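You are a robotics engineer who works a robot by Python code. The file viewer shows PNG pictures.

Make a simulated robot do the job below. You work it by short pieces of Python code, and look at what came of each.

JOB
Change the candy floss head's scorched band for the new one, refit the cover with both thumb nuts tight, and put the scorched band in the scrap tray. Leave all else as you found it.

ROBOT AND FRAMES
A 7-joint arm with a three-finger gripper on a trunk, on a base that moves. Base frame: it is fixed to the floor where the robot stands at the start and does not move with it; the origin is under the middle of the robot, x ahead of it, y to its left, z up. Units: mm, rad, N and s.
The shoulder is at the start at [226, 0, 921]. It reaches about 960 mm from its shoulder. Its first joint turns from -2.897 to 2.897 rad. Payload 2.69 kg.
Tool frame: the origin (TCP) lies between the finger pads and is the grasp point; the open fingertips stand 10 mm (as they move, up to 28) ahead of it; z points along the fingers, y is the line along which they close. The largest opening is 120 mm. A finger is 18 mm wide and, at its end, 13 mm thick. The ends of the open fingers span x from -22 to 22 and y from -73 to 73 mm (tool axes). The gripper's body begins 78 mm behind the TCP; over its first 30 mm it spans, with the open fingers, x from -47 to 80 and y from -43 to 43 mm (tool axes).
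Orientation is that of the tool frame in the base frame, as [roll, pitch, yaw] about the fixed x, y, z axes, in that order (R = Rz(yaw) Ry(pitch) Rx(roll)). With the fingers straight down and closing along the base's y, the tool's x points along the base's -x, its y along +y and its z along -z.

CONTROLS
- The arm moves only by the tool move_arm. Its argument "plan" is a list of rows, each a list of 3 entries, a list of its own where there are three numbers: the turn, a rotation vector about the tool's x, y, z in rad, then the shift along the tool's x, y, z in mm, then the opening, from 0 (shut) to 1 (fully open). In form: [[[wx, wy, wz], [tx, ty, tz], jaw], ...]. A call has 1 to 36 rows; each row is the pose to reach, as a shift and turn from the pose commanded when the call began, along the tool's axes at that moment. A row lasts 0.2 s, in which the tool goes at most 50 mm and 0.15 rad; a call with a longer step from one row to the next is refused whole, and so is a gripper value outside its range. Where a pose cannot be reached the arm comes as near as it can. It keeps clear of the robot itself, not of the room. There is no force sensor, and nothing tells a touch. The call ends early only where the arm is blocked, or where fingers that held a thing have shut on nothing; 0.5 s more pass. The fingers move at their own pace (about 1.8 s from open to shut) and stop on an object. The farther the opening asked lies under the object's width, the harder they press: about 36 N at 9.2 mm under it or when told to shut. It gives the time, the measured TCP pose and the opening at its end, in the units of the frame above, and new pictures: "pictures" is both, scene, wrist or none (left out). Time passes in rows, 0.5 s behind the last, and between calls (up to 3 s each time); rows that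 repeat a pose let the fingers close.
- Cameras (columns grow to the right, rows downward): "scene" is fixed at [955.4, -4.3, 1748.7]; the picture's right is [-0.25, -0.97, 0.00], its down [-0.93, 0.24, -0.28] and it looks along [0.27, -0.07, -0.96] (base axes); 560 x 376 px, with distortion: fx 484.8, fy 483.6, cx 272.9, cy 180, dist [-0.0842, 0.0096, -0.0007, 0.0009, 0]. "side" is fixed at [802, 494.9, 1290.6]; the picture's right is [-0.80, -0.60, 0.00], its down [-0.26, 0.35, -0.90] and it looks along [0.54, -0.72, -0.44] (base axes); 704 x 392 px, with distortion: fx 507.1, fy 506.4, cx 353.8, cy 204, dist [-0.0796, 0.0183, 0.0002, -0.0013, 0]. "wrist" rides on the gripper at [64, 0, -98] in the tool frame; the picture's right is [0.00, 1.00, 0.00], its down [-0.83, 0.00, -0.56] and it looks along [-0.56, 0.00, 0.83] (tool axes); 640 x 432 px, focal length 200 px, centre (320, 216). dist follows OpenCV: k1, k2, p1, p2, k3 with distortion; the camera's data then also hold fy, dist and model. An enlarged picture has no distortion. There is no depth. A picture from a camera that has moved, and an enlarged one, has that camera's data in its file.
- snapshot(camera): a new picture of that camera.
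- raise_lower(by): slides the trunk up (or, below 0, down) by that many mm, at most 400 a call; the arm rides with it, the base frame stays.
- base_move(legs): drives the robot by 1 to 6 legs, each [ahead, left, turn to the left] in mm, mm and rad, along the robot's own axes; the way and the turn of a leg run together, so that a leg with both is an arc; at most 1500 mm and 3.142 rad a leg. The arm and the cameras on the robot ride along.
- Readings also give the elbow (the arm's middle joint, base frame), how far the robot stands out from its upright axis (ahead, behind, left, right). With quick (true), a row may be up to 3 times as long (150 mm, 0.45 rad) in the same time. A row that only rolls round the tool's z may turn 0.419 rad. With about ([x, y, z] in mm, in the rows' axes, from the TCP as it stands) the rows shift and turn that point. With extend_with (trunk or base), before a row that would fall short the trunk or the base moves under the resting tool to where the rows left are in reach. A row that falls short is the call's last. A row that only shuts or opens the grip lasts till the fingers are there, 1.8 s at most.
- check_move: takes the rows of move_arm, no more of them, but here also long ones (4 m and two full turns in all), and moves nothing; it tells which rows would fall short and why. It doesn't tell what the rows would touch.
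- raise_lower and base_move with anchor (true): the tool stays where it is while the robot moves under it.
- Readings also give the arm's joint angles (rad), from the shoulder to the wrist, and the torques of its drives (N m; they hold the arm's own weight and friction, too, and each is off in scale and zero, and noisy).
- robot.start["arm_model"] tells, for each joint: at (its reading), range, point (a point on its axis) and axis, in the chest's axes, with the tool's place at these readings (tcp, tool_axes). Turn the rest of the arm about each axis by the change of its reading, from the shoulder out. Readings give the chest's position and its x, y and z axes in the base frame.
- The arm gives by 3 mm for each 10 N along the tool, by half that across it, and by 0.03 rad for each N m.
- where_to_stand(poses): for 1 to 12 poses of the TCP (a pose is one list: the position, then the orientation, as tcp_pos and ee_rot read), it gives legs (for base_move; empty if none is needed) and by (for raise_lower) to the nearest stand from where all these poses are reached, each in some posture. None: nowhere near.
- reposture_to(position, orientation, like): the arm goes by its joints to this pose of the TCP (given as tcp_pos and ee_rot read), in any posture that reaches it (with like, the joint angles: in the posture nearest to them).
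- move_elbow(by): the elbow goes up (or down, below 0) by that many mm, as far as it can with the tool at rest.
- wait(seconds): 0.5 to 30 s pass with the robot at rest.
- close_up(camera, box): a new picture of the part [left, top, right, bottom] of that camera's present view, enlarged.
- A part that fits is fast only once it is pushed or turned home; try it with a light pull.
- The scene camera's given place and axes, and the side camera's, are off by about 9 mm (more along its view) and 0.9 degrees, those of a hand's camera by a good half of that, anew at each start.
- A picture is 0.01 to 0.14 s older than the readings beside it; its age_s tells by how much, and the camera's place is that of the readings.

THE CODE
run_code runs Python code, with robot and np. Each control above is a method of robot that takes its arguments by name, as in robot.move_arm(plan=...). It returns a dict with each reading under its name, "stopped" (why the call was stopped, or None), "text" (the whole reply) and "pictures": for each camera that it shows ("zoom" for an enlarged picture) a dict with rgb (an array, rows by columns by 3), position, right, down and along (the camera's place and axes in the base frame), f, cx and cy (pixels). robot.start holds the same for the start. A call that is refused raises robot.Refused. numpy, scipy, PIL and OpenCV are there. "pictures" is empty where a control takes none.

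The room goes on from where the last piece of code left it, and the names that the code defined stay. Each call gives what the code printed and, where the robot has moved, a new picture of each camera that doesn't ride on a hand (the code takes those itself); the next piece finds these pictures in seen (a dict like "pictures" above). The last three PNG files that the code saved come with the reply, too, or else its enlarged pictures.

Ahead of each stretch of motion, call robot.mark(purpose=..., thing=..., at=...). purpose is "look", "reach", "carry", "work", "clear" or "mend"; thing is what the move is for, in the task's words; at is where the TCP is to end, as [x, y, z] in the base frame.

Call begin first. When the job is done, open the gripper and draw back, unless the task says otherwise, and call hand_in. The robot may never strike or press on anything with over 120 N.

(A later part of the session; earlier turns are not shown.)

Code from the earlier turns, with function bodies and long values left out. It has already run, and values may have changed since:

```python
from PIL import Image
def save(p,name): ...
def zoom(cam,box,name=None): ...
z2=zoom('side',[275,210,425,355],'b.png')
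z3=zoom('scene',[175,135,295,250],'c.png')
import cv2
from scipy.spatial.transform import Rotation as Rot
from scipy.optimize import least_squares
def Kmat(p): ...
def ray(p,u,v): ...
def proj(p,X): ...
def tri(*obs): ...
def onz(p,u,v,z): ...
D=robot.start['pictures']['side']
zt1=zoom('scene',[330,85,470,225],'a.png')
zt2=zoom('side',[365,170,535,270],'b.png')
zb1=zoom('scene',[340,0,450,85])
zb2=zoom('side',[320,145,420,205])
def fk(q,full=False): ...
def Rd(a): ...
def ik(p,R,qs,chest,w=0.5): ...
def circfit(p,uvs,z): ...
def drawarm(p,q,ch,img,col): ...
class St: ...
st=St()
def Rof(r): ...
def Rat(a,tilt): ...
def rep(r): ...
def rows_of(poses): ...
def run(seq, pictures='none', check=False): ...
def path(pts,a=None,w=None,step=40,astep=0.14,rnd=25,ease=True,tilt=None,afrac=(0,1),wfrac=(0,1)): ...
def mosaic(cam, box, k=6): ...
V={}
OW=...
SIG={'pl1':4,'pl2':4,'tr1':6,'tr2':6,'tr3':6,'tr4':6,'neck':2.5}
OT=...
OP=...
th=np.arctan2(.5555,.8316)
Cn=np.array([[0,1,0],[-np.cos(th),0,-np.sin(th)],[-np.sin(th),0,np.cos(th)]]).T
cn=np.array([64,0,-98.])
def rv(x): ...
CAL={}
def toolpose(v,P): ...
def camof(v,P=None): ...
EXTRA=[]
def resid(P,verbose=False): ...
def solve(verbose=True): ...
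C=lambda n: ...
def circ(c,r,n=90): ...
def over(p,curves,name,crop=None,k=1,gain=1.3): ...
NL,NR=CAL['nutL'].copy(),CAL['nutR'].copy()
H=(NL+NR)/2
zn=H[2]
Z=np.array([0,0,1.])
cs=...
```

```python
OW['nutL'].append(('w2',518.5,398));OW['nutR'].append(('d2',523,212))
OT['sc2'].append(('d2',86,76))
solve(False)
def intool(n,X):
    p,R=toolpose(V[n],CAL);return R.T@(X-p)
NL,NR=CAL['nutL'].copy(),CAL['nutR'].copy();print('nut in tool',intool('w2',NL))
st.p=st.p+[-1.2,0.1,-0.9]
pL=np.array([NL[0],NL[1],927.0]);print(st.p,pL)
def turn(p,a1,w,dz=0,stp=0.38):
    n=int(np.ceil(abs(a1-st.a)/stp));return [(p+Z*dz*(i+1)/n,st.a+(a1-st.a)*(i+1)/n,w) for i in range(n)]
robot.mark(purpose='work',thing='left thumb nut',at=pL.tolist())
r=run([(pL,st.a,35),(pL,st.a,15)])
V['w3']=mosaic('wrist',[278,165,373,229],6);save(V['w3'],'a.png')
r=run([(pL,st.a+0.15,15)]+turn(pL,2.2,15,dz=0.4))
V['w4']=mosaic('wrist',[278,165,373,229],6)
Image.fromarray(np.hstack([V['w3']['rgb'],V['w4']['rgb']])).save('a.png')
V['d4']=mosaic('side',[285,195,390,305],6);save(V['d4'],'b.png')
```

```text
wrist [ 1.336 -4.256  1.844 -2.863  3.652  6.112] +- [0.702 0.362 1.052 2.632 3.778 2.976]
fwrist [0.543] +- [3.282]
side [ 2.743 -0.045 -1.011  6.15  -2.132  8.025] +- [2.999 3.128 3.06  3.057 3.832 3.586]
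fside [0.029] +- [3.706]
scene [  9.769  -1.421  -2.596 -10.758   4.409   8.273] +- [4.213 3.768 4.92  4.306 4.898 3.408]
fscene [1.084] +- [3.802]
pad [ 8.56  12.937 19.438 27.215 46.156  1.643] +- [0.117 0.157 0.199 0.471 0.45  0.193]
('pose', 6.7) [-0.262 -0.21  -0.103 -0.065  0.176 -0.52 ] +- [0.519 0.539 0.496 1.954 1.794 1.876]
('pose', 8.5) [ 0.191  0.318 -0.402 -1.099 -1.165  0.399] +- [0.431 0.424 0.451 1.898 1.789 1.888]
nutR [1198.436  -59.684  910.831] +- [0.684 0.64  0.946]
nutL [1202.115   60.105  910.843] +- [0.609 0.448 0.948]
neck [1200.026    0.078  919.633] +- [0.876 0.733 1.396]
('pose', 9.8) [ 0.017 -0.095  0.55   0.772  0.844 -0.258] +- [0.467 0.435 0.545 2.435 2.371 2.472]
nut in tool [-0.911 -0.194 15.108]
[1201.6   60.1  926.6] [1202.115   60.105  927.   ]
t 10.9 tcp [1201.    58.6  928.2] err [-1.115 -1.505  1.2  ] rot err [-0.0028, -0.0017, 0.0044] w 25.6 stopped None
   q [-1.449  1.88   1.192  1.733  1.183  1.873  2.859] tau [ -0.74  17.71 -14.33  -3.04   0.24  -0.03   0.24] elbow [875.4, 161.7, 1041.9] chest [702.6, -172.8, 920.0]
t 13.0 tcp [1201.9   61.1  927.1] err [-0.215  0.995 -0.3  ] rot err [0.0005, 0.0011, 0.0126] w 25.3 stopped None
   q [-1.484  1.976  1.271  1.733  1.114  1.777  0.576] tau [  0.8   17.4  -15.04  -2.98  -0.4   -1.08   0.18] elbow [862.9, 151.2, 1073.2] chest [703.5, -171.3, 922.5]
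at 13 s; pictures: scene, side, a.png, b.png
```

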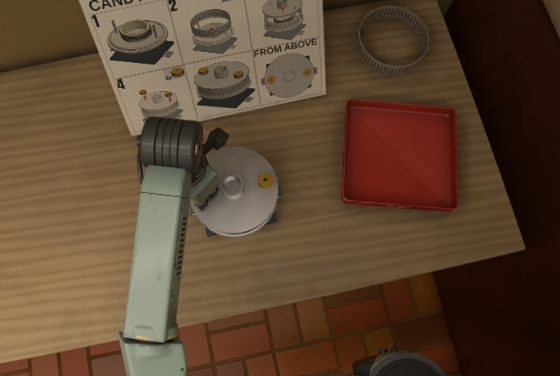

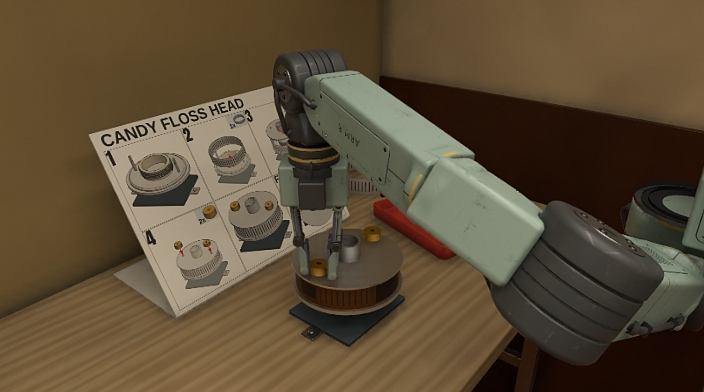

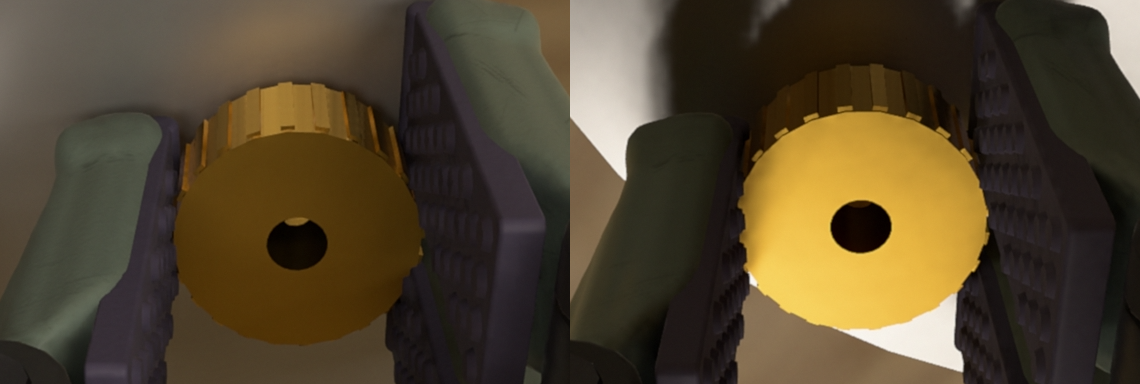

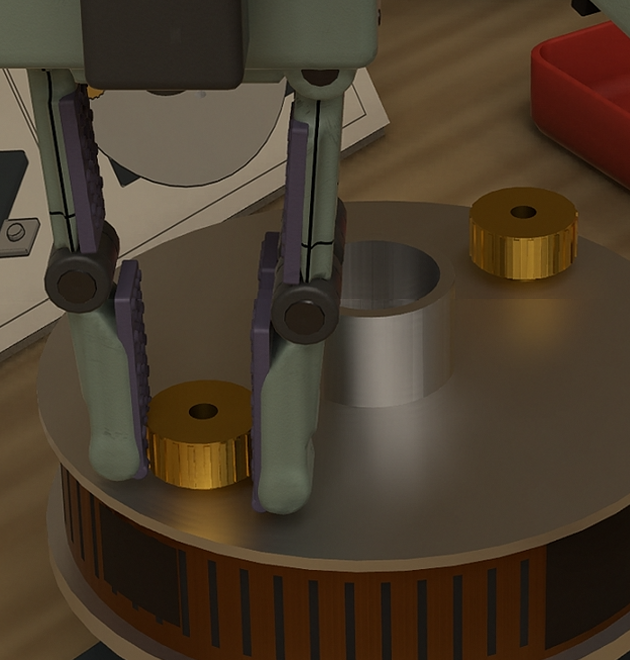

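```python
from scipy.ndimage import map_coordinates,gaussian_filter
def edges(p,c,r,span=1.0,arc=None,n=72,sign=0,chan=None):
    # edge points near the level circle (c,r); returns pixel positions and strengths
    im=np.asarray(p['rgb'],float);t=np.linspace(0,2*np.pi,n,endpoint=False) if arc is None else np.linspace(arc[0],arc[1],n)
    s=np.linspace(-span,span,41);out=[]
    ims=[gaussian_filter(im[...,k],0.8) for k in range(3)]
    for ti in t:
        X=np.c_[c[0]+(r+s)*np.cos(ti),c[1]+(r+s)*np.sin(ti),np.full(len(s),c[2])];uv=proj(p,X)
        if uv.min()<1 or uv[:,0].max()>im.shape[1]-2 or uv[:,1].max()>im.shape[0]-2: continue
        pr=np.stack([map_coordinates(k,[uv[:,1],uv[:,0]],order=1) for k in ims],1)
        g=np.gradient(pr,axis=0)/ (np.linalg.norm(uv[-1]-uv[0])/40)
        g=np.linalg.norm(g,axis=1) if sign==0 else sign*g.sum(1)/1.7
        g=gaussian_filter(g,1.5);i=int(np.argmax(g))
        if 1<i<39:
            m=(g>0.6*g[i])&(np.abs(np.arange(41)-i)<8);wq=(g-0.6*g[i])*m
            out.append([*(uv*wq[:,None]).sum(0)/wq.sum(),g[i],ti])
    return np.array(out)
def fitc(p,c,r,span=1.0,arc=None,free_r=True,sign=0,n=72,it=2):
    c=np.array(c,float)
    for k in range(it):
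        E=edges(p,c,r,span if k==0 else min(span,0.8),arc,n,sign);P=np.array([onz(p,u,v,c[2])[:2] for u,v,_,_ in E])
        s=least_squares(lambda x:np.linalg.norm(P-x[:2],axis=1)-(x[2] if free_r else r),[c[0],c[1],r],loss='cauchy',f_scale=0.08)
        c[:2]=s.x[:2];r=s.x[2] if free_r else r
    return c,round(r,3),round(float(np.median(np.abs(s.fun))),3),int((np.abs(s.fun)<0.2).sum())
def rise(n,N,dz=0):
    p=C(n);c,r,e,k=fitc(p,N+dz*Z,3.25,1.5,sign=1);u,v=proj(p,c)[0];o,d=ray(p,u,v)
    t=((N-o)[:2]@d[:2])/(d[:2]@d[:2]);X=o+d*t
    return (X-N).round(2),r,e,k
print(rise('d1',NL),rise('d0',NL),rise('d4',NL));print(rise('d1',NR),rise('d2',NR),rise('d4',NR))
def nut_tool(n,z):
    p=C(n);im=np.asarray(p['rgb'],float);tp,R=toolpose(V[n],CAL)
    u,v=proj(p,tp+R@[0,0,tp[2]-z])[0];g=gaussian_filter(im.sum(2),12);y0,x0=int(v)-45,int(u)-45
    j,i=np.unravel_index(np.argmin(g[y0:y0+90,x0:x0+90]),(90,90))
    c,r,e,k=fitc(p,onz(p,x0+i,y0+j,z),3.25,1.5,sign=1)
    c2,r2,e2,k2=fitc(p,c,13.2,0.8)
    return intool(n,c),r,proj(p,c)[0],r2,c
for n in('w2','w3','w4'): print(n,nut_tool(n,NL[2]))
a=np.hstack([np.clip(V['w3']['rgb'][194:294,247:347]*1.8,0,255).astype(np.uint8),V['w4']['rgb'][176:276,241:341]])
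Image.fromarray(cv2.resize(a,None,fx=5,fy=5,interpolation=cv2.INTER_CUBIC)).save('a.png')
```

```text
(array([0.03, 0.03, 0.05]), np.float64(3.3), 0.021, 72) (array([0.01, 0.01, 0.07]), np.float64(3.304), 0.02, 72) (array([0.02, 0.02, 0.26]), np.float64(3.314), 0.024, 72)
(array([0.01, 0.01, 0.15]), np.float64(3.304), 0.037, 69) (array([0.01, 0.01, 0.15]), np.float64(3.321), 0.025, 70) (array([0.02, 0.01, 0.15]), np.float64(3.315), 0.022, 70)
w2 (array([-0.929, -0.216, 15.108]), np.float64(3.285), array([518.289, 397.963]), np.float64(13.411), array([1202.13 ,   60.08 ,  910.843]))
w3 (array([-1.774,  0.558, 17.359]), np.float64(3.318), array([296.653, 244.037]), np.float64(13.544), array([1202.856,   58.901,  910.843]))
w4 (array([ 1.059, -0.182, 16.256]), np.float64(3.267), array([290.508, 226.619]), np.float64(13.466), array([1202.662,   60.368,  910.843]))
at 13 s; pictures: a.png
```

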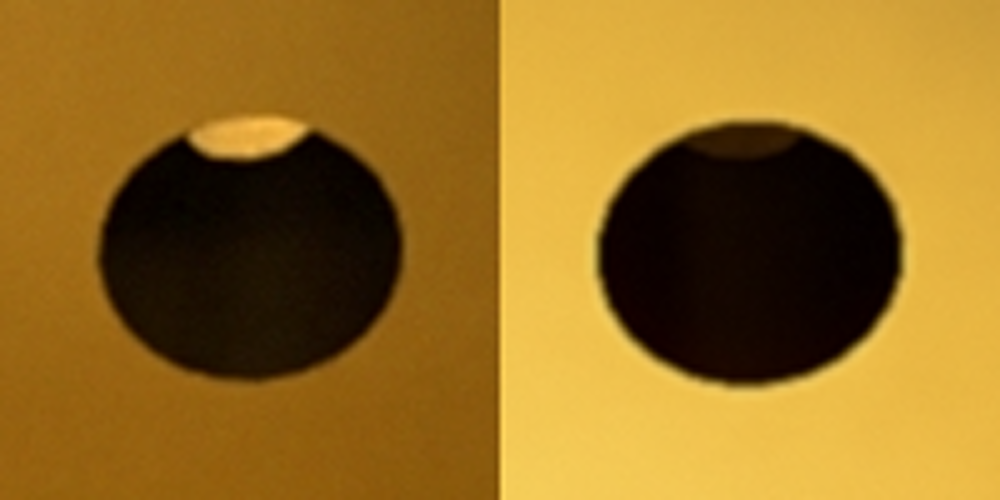

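```python
pL=np.array([1203.2,59.9,927.4])
seq=[(pL,st.a+0.14,15)];a0=st.a+0.14;n=9
seq+=[(pL+Z*0.5*(i+1)/n,a0+(5.6-a0)*(i+1)/n,15) for i in range(n)]
print(run(seq,check=True))
r=run(seq)
cnt=[10]
def look(N,dz=0,show=True):
    cnt[0]+=1;i=cnt[0];w,d='w%d'%i,'d%d'%i
    V[w]=mosaic('wrist',[278,165,373,229],6)
    u,v=(318,262) if N[1]>0 else (373,230)
    V[d]=mosaic('side',[u-40,v-28,u+40,v+30],6)
    try: rs=rise(d,N,dz);print(d,'rise',rs)
    except Exception as e: print(e)
    try: print(w,nut_tool(w,N[2]+dz))
    except Exception as e: print(e)
    b=np.zeros((384,480,3),np.uint8);b[:348]=V[d]['rgb']
    Image.fromarray(np.hstack([V[w]['rgb'],b])).save('a.png')
look(NL,0.7)
```

```text
every row is in reach
t 15.4 tcp [1202.6   59.3  926.2] err [-0.6 -0.6 -1.7] rot err [-0.003, -0.0027, 0.0096] w 24.8 stopped None
   q [-1.482  1.974  1.265  1.731  1.114  1.777 -2.826] tau [ -0.06  17.28 -14.34  -4.06  -0.35  -0.13   0.15] elbow [866.2, 153.5, 1077.1] chest [703.8, -172.2, 922.2]
d11 rise (array([-0.  , -0.  ,  0.81]), np.float64(3.312), 0.019, 72)
w11 (array([ 1.927, -0.234, 14.649]), np.float64(3.252), array([290.558, 227.035]), np.float64(13.216), array([1200.988,   60.275,  911.543]))
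at 15 s; pictures: scene, side, a.png
```

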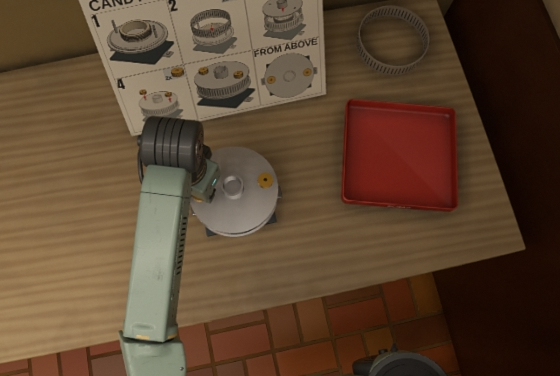

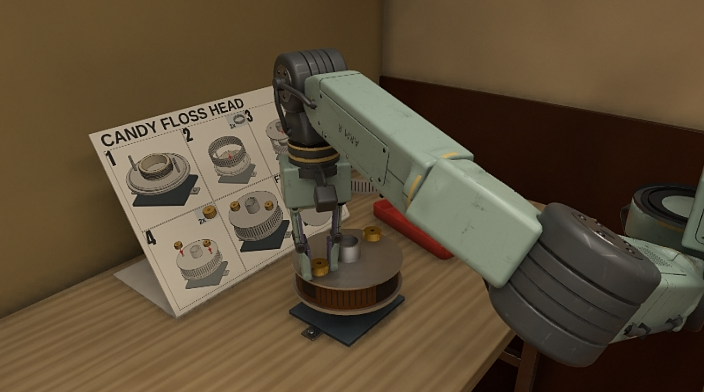

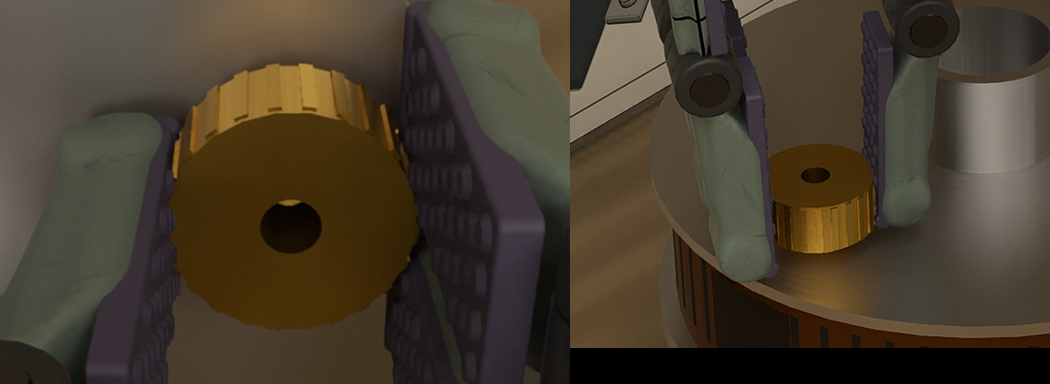

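```python
r=run([(st.p+Z*2,st.a,15)])
look(NL,1.2)
```

```text
t 15.7 tcp [1202.6   59.3  926.2] err [-0.6 -0.6 -3.7] rot err [-0.003, -0.0027, 0.0096] w 24.8 stopped None
   q [-1.482  1.974  1.265  1.731  1.112  1.778 -2.824] tau [ -0.65  19.08 -17.56  -5.02  -0.05  -0.11   0.17] elbow [865.4, 150.7, 1073.3] chest [704.0, -172.1, 922.0]
d12 rise (array([0.  , 0.  , 0.81]), np.float64(3.297), 0.016, 72)
w12 (array([ 2.212, -0.255, 14.148]), np.float64(3.238), array([290.531, 227.05 ]), np.float64(13.15), array([1200.751,   60.438,  912.043]))
at 16 s; pictures: scene, side, a.png
```

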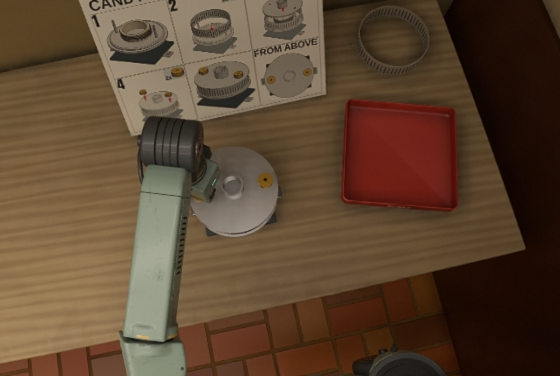

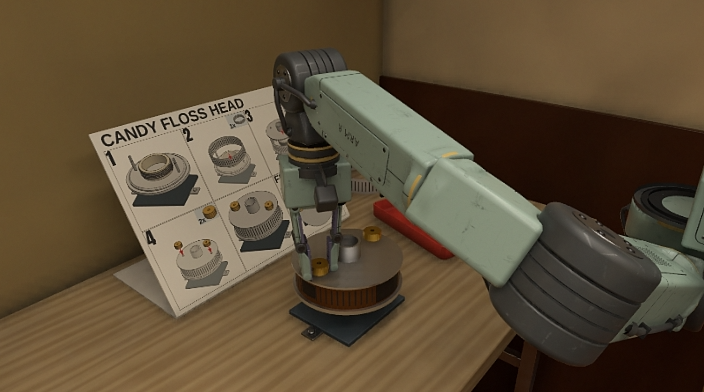

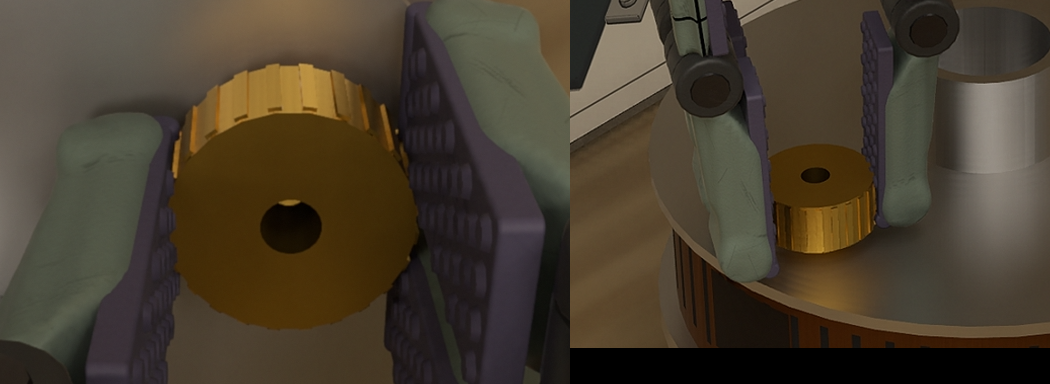

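```python
def lin(p0,p1,a0,a1,w,stp=0.39):
    n=int(np.ceil(abs(a1-a0)/stp));return [(p0+(p1-p0)*(i+1)/n,a0+(a1-a0)*(i+1)/n,w) for i in range(n)]
def back(p,a,w=33.5):
    return run([(p,st.a,st.w),(p,st.a,w)]+lin(p,p,st.a,a,w))
def stroke(p,a,dz,w=15):
    pre=[(p,st.a,st.w)] if np.linalg.norm(p-st.p)>0.05 else []
    return run(pre+[(p,st.a,w)]+lin(p,p+Z*dz,st.a,a,w))
pL=np.array([1202.9,60.0,927.9])
r=back(pL,-0.15);look(NL,0.8)
r=stroke(pL,5.65,0.92+1.6);look(NL,1.7)
```

```text
t 19.7 tcp [1202.5   59.5  926.6] err [-0.4 -0.5 -1.3] rot err [-0.0082, 0.0033, 0.0024] w 33.4 stopped None
   q [-1.428  1.845  1.166  1.724  1.21   1.908  2.876] tau [  0.01  18.07 -13.89  -2.97  -0.02   0.06   0.15] elbow [883.3, 162.1, 1032.3] chest [703.8, -170.8, 920.6]
d13 rise (array([-0.08, -0.08,  0.8 ]), np.float64(3.204), 0.033, 42)
w13 (array([ 1.637,  0.215, 14.959]), np.float64(3.234), array([294.659, 227.925]), np.float64(13.208), array([1200.864,   59.831,  911.643]))
t 24.0 tcp [1203.4   58.8  929.7] err [ 0.5  -1.2  -0.72] rot err [-0.0051, 0.0025, 0.0096] w 25.8 stopped None
   q [-1.475  1.962  1.258  1.728  1.119  1.794 -2.882] tau [  0.29  18.77 -16.52  -5.94   0.7   -0.46   0.19] elbow [866.9, 154.9, 1071.5] chest [703.1, -171.7, 922.1]
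d14 rise (array([0.02, 0.02, 1.74]), np.float64(3.311), 0.019, 72)
w14 (array([ 0.314,  0.506, 17.154]), np.float64(3.315), array([296.518, 228.435]), np.float64(13.475), array([1203.399,   59.306,  912.543]))
at 24 s; pictures: scene, side, a.png
```

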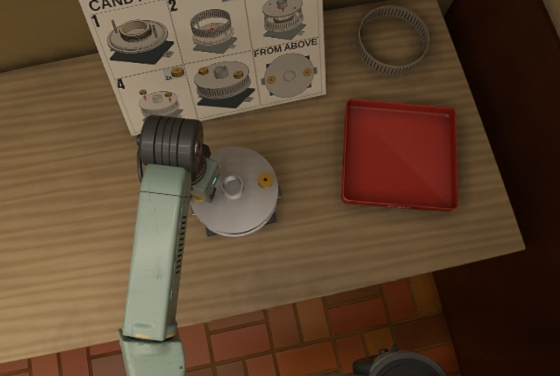

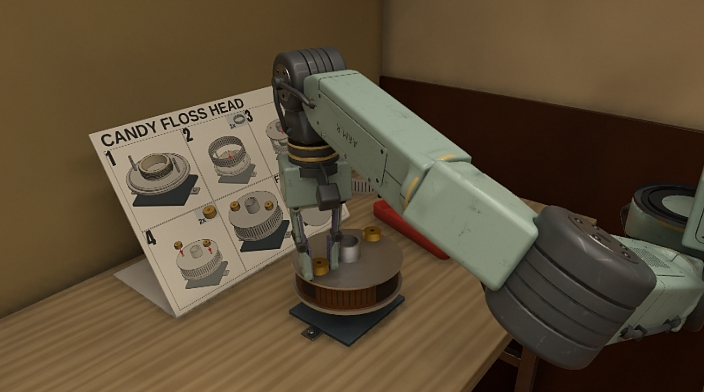

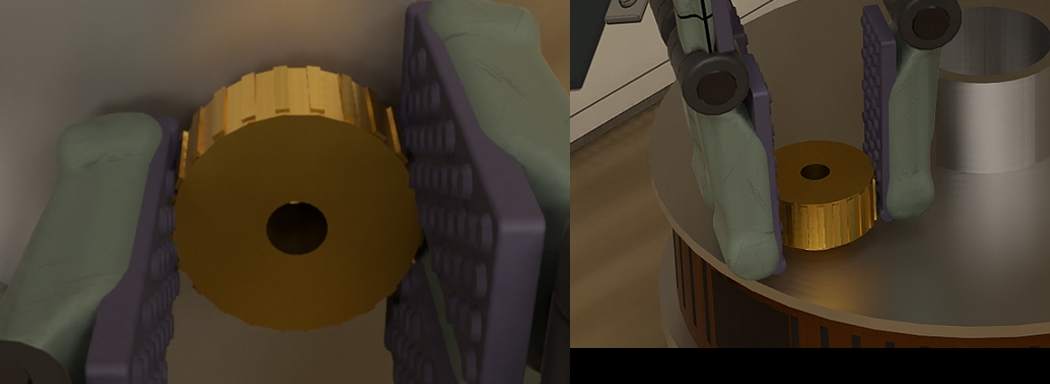

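```python
def look(N,dz=0,name='a.png'):
    cnt[0]+=1;i=cnt[0];w,d='w%d'%i,'d%d'%i
    V[w]=mosaic('wrist',[278,165,373,229],6)
    u,v=(318,262) if N[1]>0 else (373,230)
    V[d]=mosaic('side',[u-40,v-28,u+40,v+30],6)
    p=C(d);g=gaussian_filter(np.asarray(p['rgb'],float).sum(2),(3,6));zs=np.arange(dz-4,dz+4,0.1)
    uv=proj(p,N+zs[:,None]*Z);z0=zs[np.argmin(map_coordinates(g,[uv[:,1],uv[:,0]],order=1))];h=None
    try: rs=rise(d,N,z0);print(d,'rise',rs);h=rs[0][2]
    except Exception as e: print(e)
    try: print(w,nut_tool(w,N[2]+(dz if h is None else h)))
    except Exception as e: print(e)
    b=np.zeros((384,480,3),np.uint8);b[:348]=V[d]['rgb']
    Image.fromarray(np.hstack([V[w]['rgb'],b])).save(name)
    return h
h=1.74
for k in range(2):
    pL=np.array([1202.7,60.1,926.9+h])
    r=back(pL,-0.15)
    r=stroke(pL,5.65,0.92+2.2);h2=look(NL,h+0.92,'ab'[k]+'.png')
    ok=abs(h2-h-0.92)<0.12;h=h2
    if not ok or r['stopped']: break
```

```text
t 28.1 tcp [1202.7   59.3  927.6] err [ 0.   -0.8  -1.04] rot err [-0.0004, 0.0011, 0.0064] w 33.0 stopped None
   q [-1.438  1.873  1.189  1.726  1.192  1.881  2.885] tau [ -0.48  18.49 -14.7   -2.71  -0.12   0.02   0.08] elbow [880.6, 161.7, 1044.8] chest [703.6, -172.1, 921.2]
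t 32.4 tcp [1201.8   59.7  929. ] err [-0.9  -0.4  -2.76] rot err [-0.0053, 0.0039, 0.0076] w 25.7 stopped None
   q [-1.471  1.957  1.251  1.724  1.122  1.806 -2.88 ] tau [ -0.43  18.72 -16.44  -5.42   0.94  -0.73   0.19] elbow [866.4, 151.5, 1068.7] chest [703.7, -172.1, 921.2]
d15 rise (array([0.01, 0.01, 2.63]), np.float64(3.308), 0.013, 72)
w15 (array([ 0.458,  0.414, 15.524]), np.float64(3.279), array([296.193, 234.837]), np.float64(13.318), array([1201.612,   60.221,  913.473]))
t 36.4 tcp [1202.5   59.8  929.4] err [-0.2  -0.3  -0.13] rot err [-0.0048, 0.0058, 0.0034] w 33.4 stopped None
   q [-1.436  1.874  1.187  1.721  1.19   1.887  2.889] tau [  0.44  18.54 -14.77  -3.26  -0.15   0.11   0.18] elbow [879.8, 164.5, 1041.3] chest [703.8, -171.9, 920.7]
t 40.5 tcp [1202.4   59.   931.7] err [-0.3  -1.1  -0.95] rot err [-0.004, -0.0045, 0.0056] w 25.3 stopped None
   q [-1.482  1.979  1.264  1.726  1.107  1.78  -2.869] tau [ -0.1   18.7  -17.21  -5.16  -0.21  -0.27   0.18] elbow [864.5, 151.2, 1074.0] chest [703.8, -172.0, 921.0]
d16 rise (array([0.  , 0.  , 3.57]), np.float64(3.312), 0.023, 72)
w16 (array([ 0.181, -0.082, 17.286]), np.float64(3.329), array([291.057, 228.926]), np.float64(13.546), array([1202.284,   58.971,  914.413]))
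at 40 s; pictures: scene, side, a.png, b.png
```

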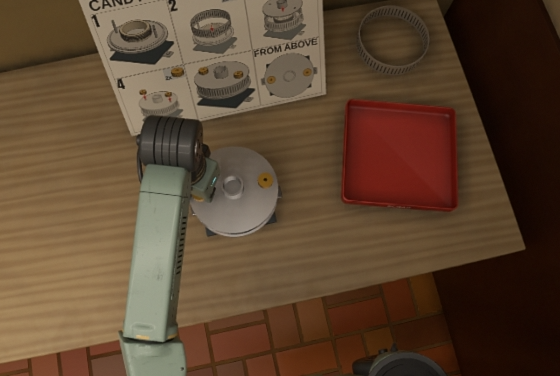

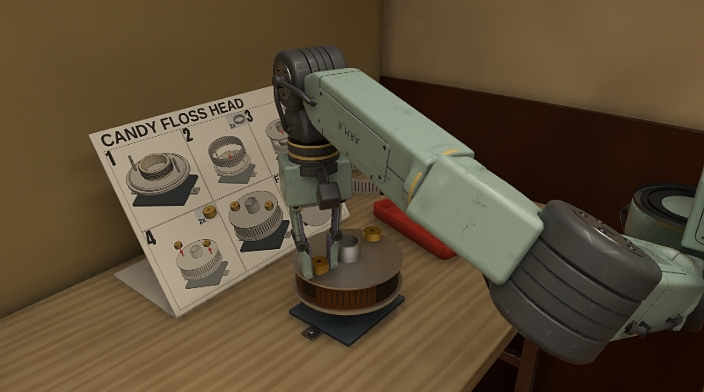

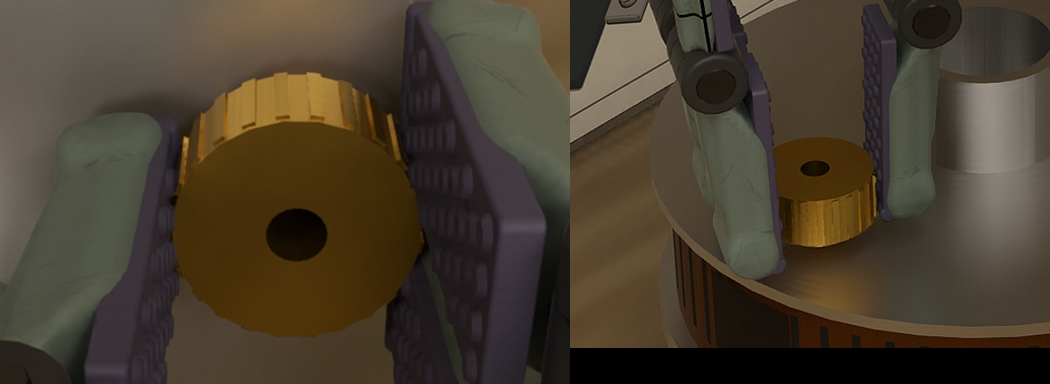

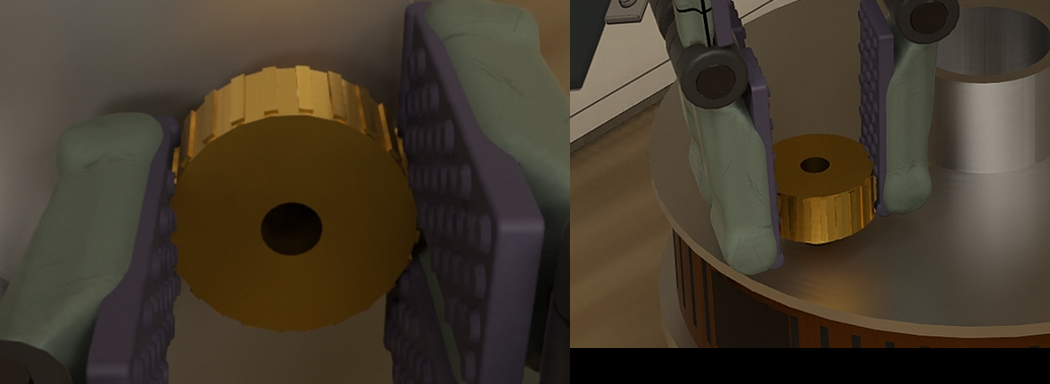

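```python
for k in range(2):
    pL=np.array([1202.7,60.1,926.9+h])
    r=back(pL,-0.15)
    r=stroke(pL,5.65,0.92+2.2);h2=look(NL,h+0.92,'ab'[k]+'.png')
    ok=abs(h2-h-0.92)<0.12;h=h2
    if not ok or r['stopped']: break
```

```text
t 44.5 tcp [1202.5   61.8  930.2] err [-0.2   1.7  -0.27] rot err [-0.0029, -0.0016, 0.0014] w 33.0 stopped None
   q [-1.422  1.836  1.155  1.723  1.222  1.922  2.878] tau [ -0.82  18.33 -14.5   -2.55   0.    -0.08   0.12] elbow [885.7, 166.0, 1029.9] chest [703.7, -172.1, 921.3]
t 48.6 tcp [1202.5   61.   933. ] err [-0.2   0.9  -0.59] rot err [-0.0025, -0.0007, 0.0066] w 25.6 stopped None
   q [-1.475  1.97   1.253  1.721  1.114  1.798 -2.873] tau [ -1.01  17.91 -14.38  -4.58   0.24  -0.04   0.17] elbow [867.6, 153.3, 1071.9] chest [703.7, -172.2, 921.3]
d17 rise (array([0.43, 0.39, 6.16]), np.float64(3.321), 0.024, 72)
w17 (array([ 0.413,  0.598, 15.995]), np.float64(3.326), array([297.747, 232.988]), np.float64(13.474), array([1202.527,   61.687,  917.003]))
at 49 s; pictures: scene, side, a.png
```

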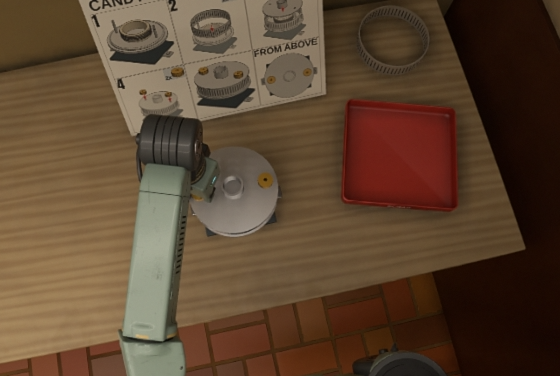

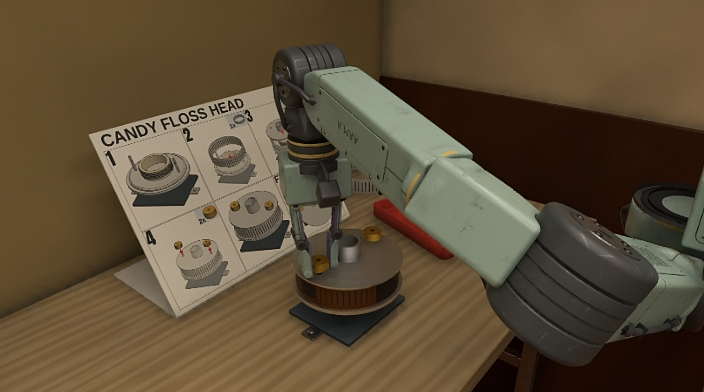

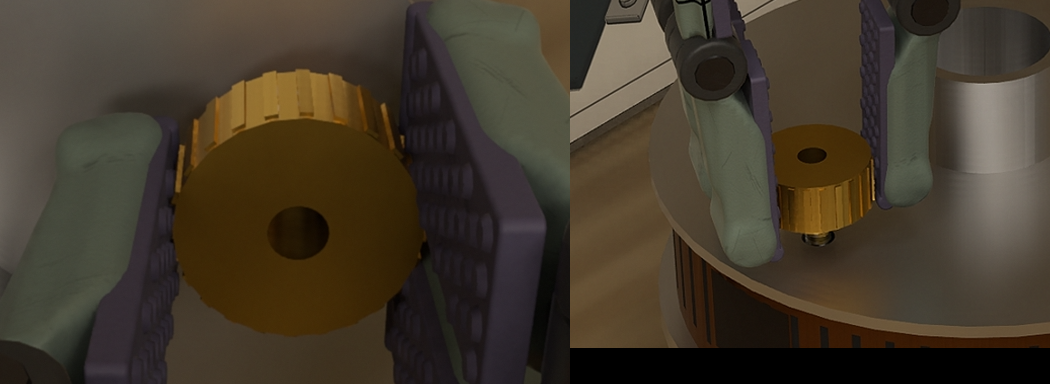

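```python
print(tri((C('d1'),620,1090),(C('s1'),284,1033)),proj(D,[1075,100,818]))
tL=np.array([1075,100,837.0])
robot.mark(purpose='carry',thing='left thumb nut',at=[1075,100,834])
pts=[st.p+Z*32,[1085,97,962],tL+Z*40,tL]
up=[(st.p+Z*3,st.a,15),(st.p+Z*9,st.a,15)]
def after(seq,fn):
    sv=(st.p,st.a,st.w);st.p,st.a,st.w=np.array(seq[-1][0],float),seq[-1][1],seq[-1][2]
    try: return seq+fn()
    finally: st.p,st.a,st.w=sv
try: r=run(after(up,lambda:path(pts,a=2.2,step=28,astep=0.33,rnd=25,afrac=(0.1,0.95))));AST=0.33
except robot.Refused as e:
    print(e);AST=0.145;r=run(after(up,lambda:path(pts,a=2.2,step=28,astep=AST,rnd=25,afrac=(0.05,1))))
V['wa']=mosaic('wrist',[220,130,430,350],4);save(V['wa'],'a.png')
V['da']=mosaic('side',[285,225,430,392],6);save(V['da'],'b.png')
```

```text
(array([1142.806,   71.674,  802.217]), [0.65, 0.65]) [[369.945 373.222]]
row 4 steps farther than a row can; nothing moved
t 50.1 tcp [1192.8   63.   965.5] err [117.8 -37.  128.5] rot err [-0.0059, 0.0071, 3.0756] w 15.3 stopped stopped in row 7: the held thing left the tool; the commanded pose is now the measured one
   q [-1.464  1.95   1.162  1.679  1.121  1.901 -2.501] tau [ -0.14  17.67 -13.89  -3.91  -0.14  -0.03   0.12] elbow [866.6, 151.9, 1068.9] chest [703.6, -172.1, 921.2]
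time_s: 50.1
tcp_pos: [1192.8, 63.0, 965.5]
ee_rot: [3.141, 0.006, 2.134]
width: 15.3
joint angles: [-1.464, 1.95, 1.162, 1.679, 1.121, 1.901, -2.501]
joint torques: [-0.14, 17.67, -13.89, -3.91, -0.14, -0.03, 0.12]
elbow: [866.6, 151.9, 1068.9]
joints allow a turn about the tool's z of: [5.411, -0.175]
trunk travel left (down, up): [-499.0, 114.0]
robot x, y, heading: [574.3, -168.9, 0.001]
stands out: [667.0, 306.0, 395.0, 306.0]
chest position: [703.6, -172.1, 921.2]
chest axes: [[1.0, 0.0057, 0.0], [-0.0057, 1.0, 0.0], [0.0, 0.0, 1.0]]
stopped in row 7: the held thing left the tool; the commanded pose is now the measured one
at 50 s; pictures: scene, side, a.png, b.png
```

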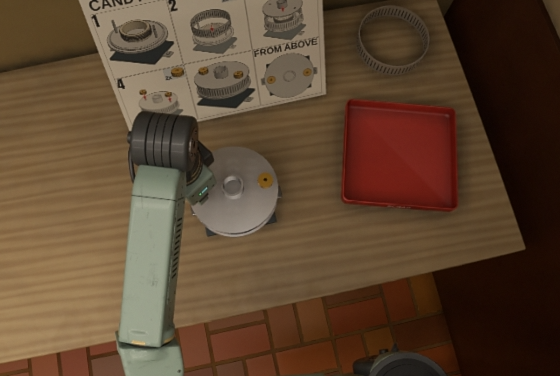

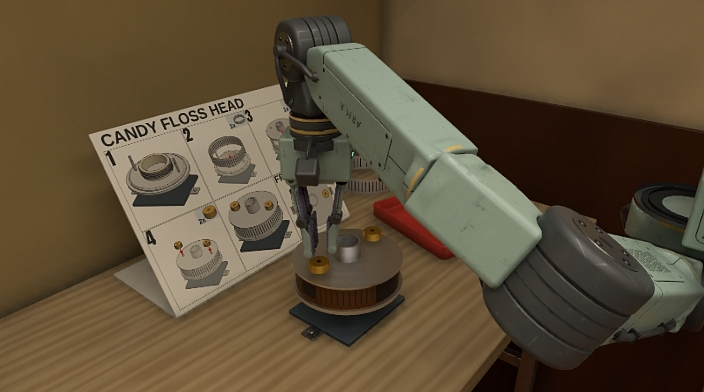

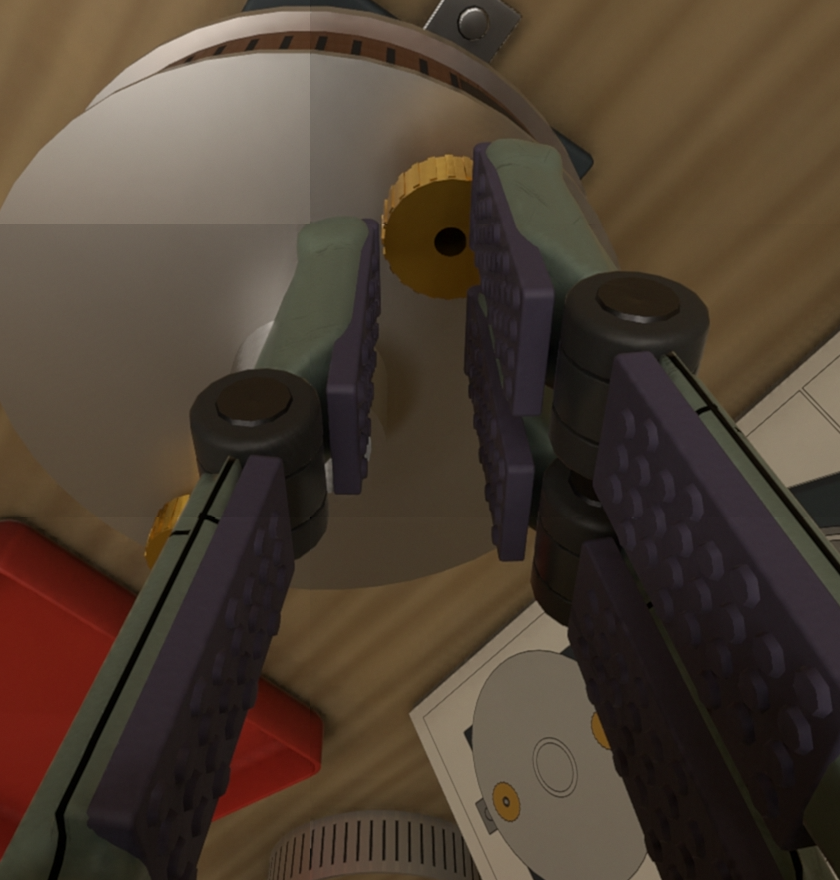

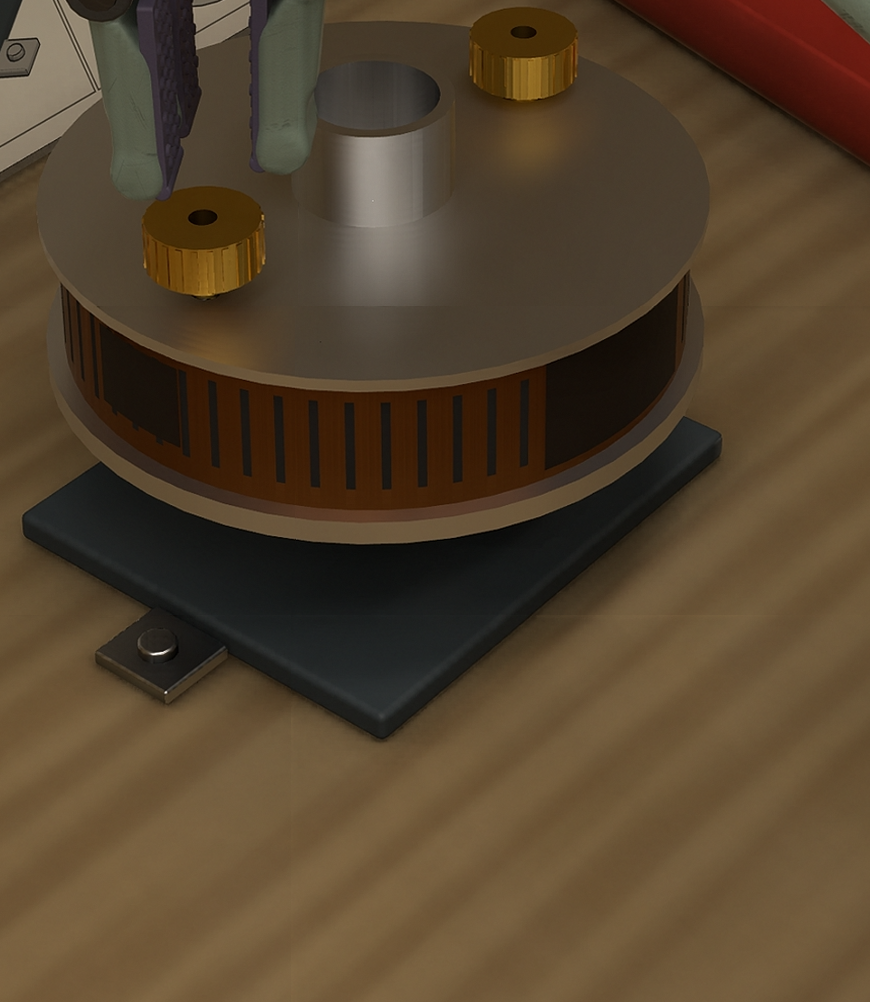

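```python
def resync(r,a_guess):
    st.p=np.array(r['tcp_pos'],float);st.R=Rof(r);M=st.R@Rd(0).T;a=np.arctan2(M[1,0],M[0,0])
    st.a=a+2*np.pi*round((a_guess-a)/(2*np.pi));st.tilt=Rot.from_matrix(st.R@Rd(st.a).T).as_rotvec()
resync(r,5.3);print(st.p,st.a,st.tilt)
print(rise('da',NL,4.0),rise('da',NR,0))
print(fitc(C('da'),NL+4*Z,13.3,1.0),fitc(C('wa'),onz(C('wa'),450,241,NL[2]+4),3.3,1.0,sign=1))
print(fitc(C('d17'),NL+6.16*Z+[.4,.4,0],13.3,1.0))
a=np.clip(V['d17']['rgb'][110:280,160:330]*1.8,0,255).astype(np.uint8);b=np.clip(V['da']['rgb'][164:334,118:288]*1.8,0,255).astype(np.uint8);c=np.clip(V['d16']['rgb'][110:280,160:330]*1.8,0,255).astype(np.uint8)
Image.fromarray(cv2.resize(np.hstack([c,a,b]),None,fx=3,fy=3,interpolation=cv2.INTER_CUBIC)).save('a.png')
z=zoom('scene',[130,80,190,120],'b.png')
z=zoom('side',[120,148,180,180],'c.png')
```

```text
[1192.8   63.   965.5] 5.275592653589793 [-0.005 -0.004  0.   ]
(array([0.03, 0.03, 4.01]), np.float64(3.301), 0.016, 71) (array([0.  , 0.  , 0.13]), np.float64(3.323), 0.024, 70)
(array([1202.127,   60.174,  914.843]), np.float64(13.394), 0.069, 55) (array([1201.745,   59.879,  914.843]), np.float64(3.27), 0.015, 72)
(array([1202.449,   60.513,  917.003]), np.float64(13.43), 0.082, 43)
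at 50 s; pictures: a.png, b.png, c.png
```

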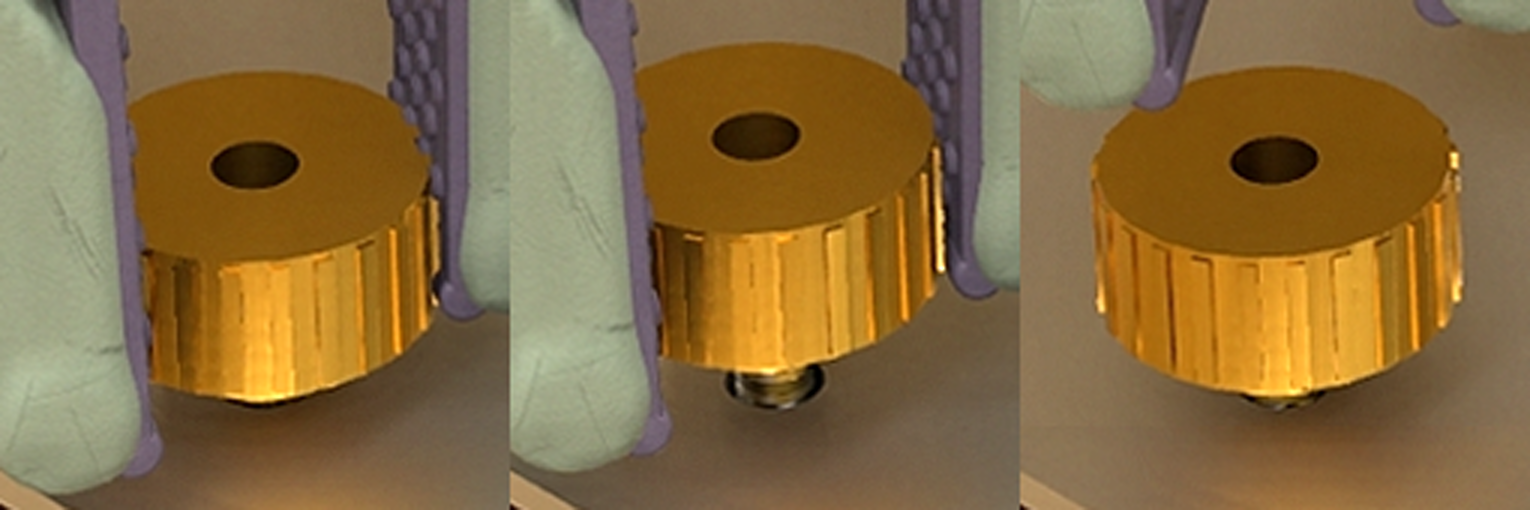

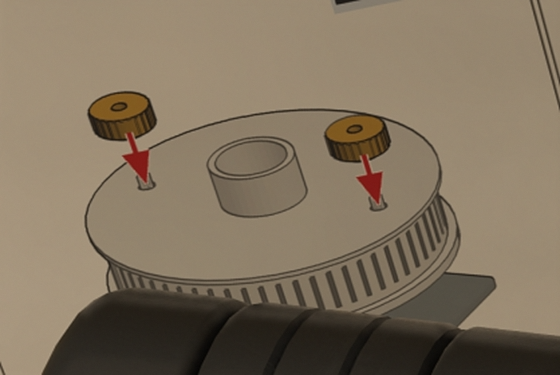

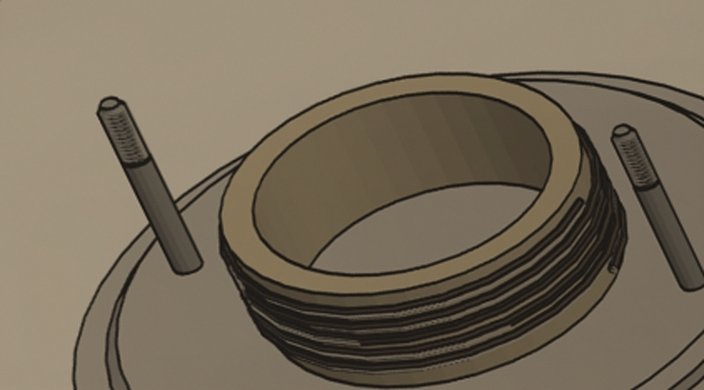

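```python
robot.mark(purpose='mend',thing='left thumb nut',at=[1202,60,931])
pL=np.array([1202.2,60.1,930.5])
r=run(path([[1202.2,60.1,955],pL],a=4.0,w=34,step=10,astep=0.145,rnd=8,tilt=[-0.002,0,0]))
h=look(NL,4.0)
```

```text
t 52.4 tcp [1203.3   59.6  930. ] err [ 1.1 -0.5 -0.5] rot err [-0.0018, -0.0028, -0.0014] w 33.7 stopped None
   q [-1.45   1.899  1.206  1.726  1.173  1.854 -1.248] tau [  0.09  17.74 -13.57  -3.01  -0.18   0.01   0.17] elbow [872.8, 160.9, 1051.9] chest [703.5, -172.1, 921.6]
code18:17: RuntimeWarning: invalid value encountered in divide
  out.append([*(uv*wq[:,None]).sum(0)/wq.sum(),g[i],ti])
Residuals are not finite in the initial point.
w18 (array([-0.97 , -1.032, 15.153]), np.float64(3.284), array([282.707, 248.129]), np.float64(13.431), array([1201.927,   59.485,  914.843]))
at 52 s; pictures: scene, side, a.png
```

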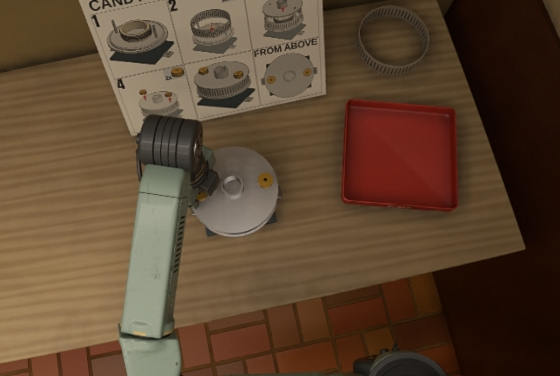

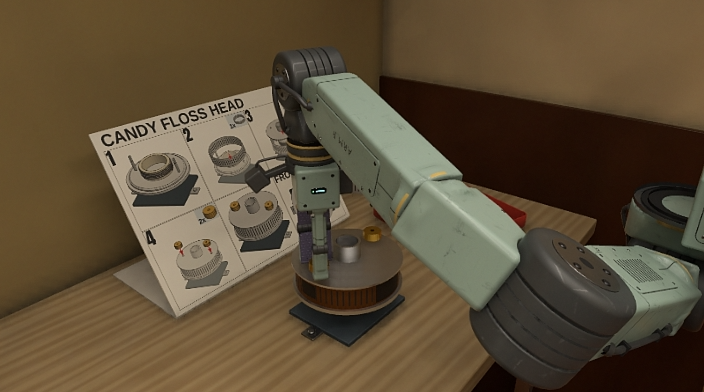

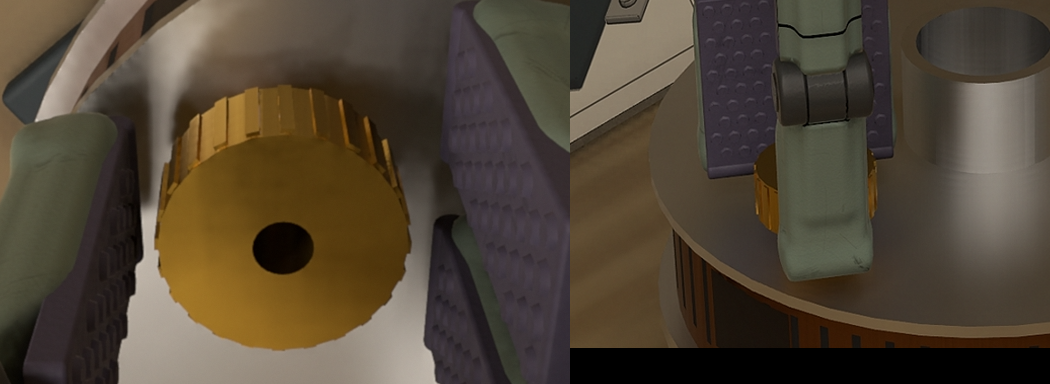

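```python
st.p=st.p+[1.2,0,-0.3]
pL=np.array([1202.1,60.05,930.5])
seq=[(pL,3.86,34)]+lin(pL,pL,3.86,3.1,34)+[(pL,3.1,15)]+lin(pL,pL+Z*0.8,3.1,4.55,15)
seq+=[(pL+Z*z,4.55+0.14*(i+1),15) for i,z in enumerate([1.8,2.8,3.8,5,6.3,7.6,9,10.5])]
r=run(seq)
h=look(NL,13.5)
```

```text
t 56.8 tcp [1201.4   59.5  940. ] err [-0.7  -0.55 -1.  ] rot err [0.0016, -0.0034, 0.0006] w 25.4 stopped None
   q [-1.466  1.96   1.227  1.71   1.122  1.827 -2.896] tau [ -0.62  18.4  -14.66  -3.46  -0.07  -0.12   0.25] elbow [866.5, 151.7, 1069.9] chest [703.7, -172.0, 921.2]
d19 rise (array([ 0.13,  0.12, 13.26]), np.float64(3.335), 0.022, 72)
w19 (array([-0.217, -5.109, 15.889]), np.float64(2.864), array([244.852, 238.896]), np.float64(13.097), array([1198.694,   55.188,  924.103]))
at 57 s; pictures: scene, side, a.png
```

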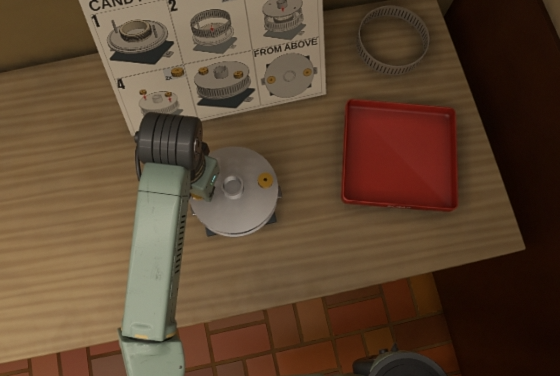

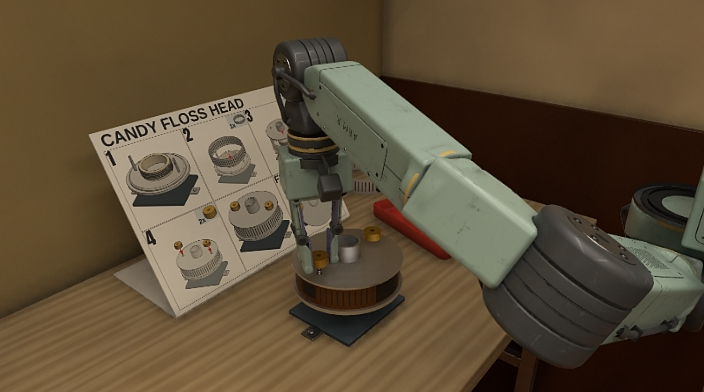

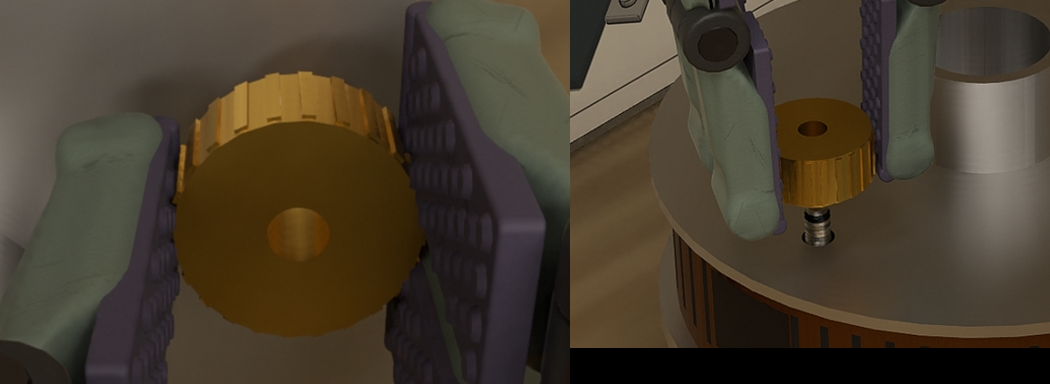

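```python
robot.mark(purpose='carry',thing='left thumb nut',at=[1075,100,834])
tL=np.array([1075,100,838.0])
up=[(st.p+Z*5,st.a,15),(st.p+Z*14,st.a,15)]
r=run(after(up,lambda:path([st.p+Z*12+[-10,4,0],[1085,97,955],tL+Z*40,tL],a=2.3,step=28,astep=0.148,rnd=30)))
V['wa']=mosaic('wrist',[240,140,410,260],5);save(V['wa'],'a.png')
V['da']=mosaic('side',[285,225,430,392],6);save(V['da'],'b.png')
```

```text
t 62.3 tcp [1074.2   99.7  837.1] err [-0.8 -0.3 -0.9] rot err [-0.0047, 0.0015, -0.0014] w 25.4 stopped None
   q [-1.874  1.772  1.251  2.121  1.223  1.73   0.543] tau [  0.4   15.53 -14.36  -3.7   -0.18   0.04   0.15] elbow [726.9, 172.2, 1003.5] chest [703.6, -172.1, 921.1]
at 62 s; pictures: scene, side, a.png, b.png
```

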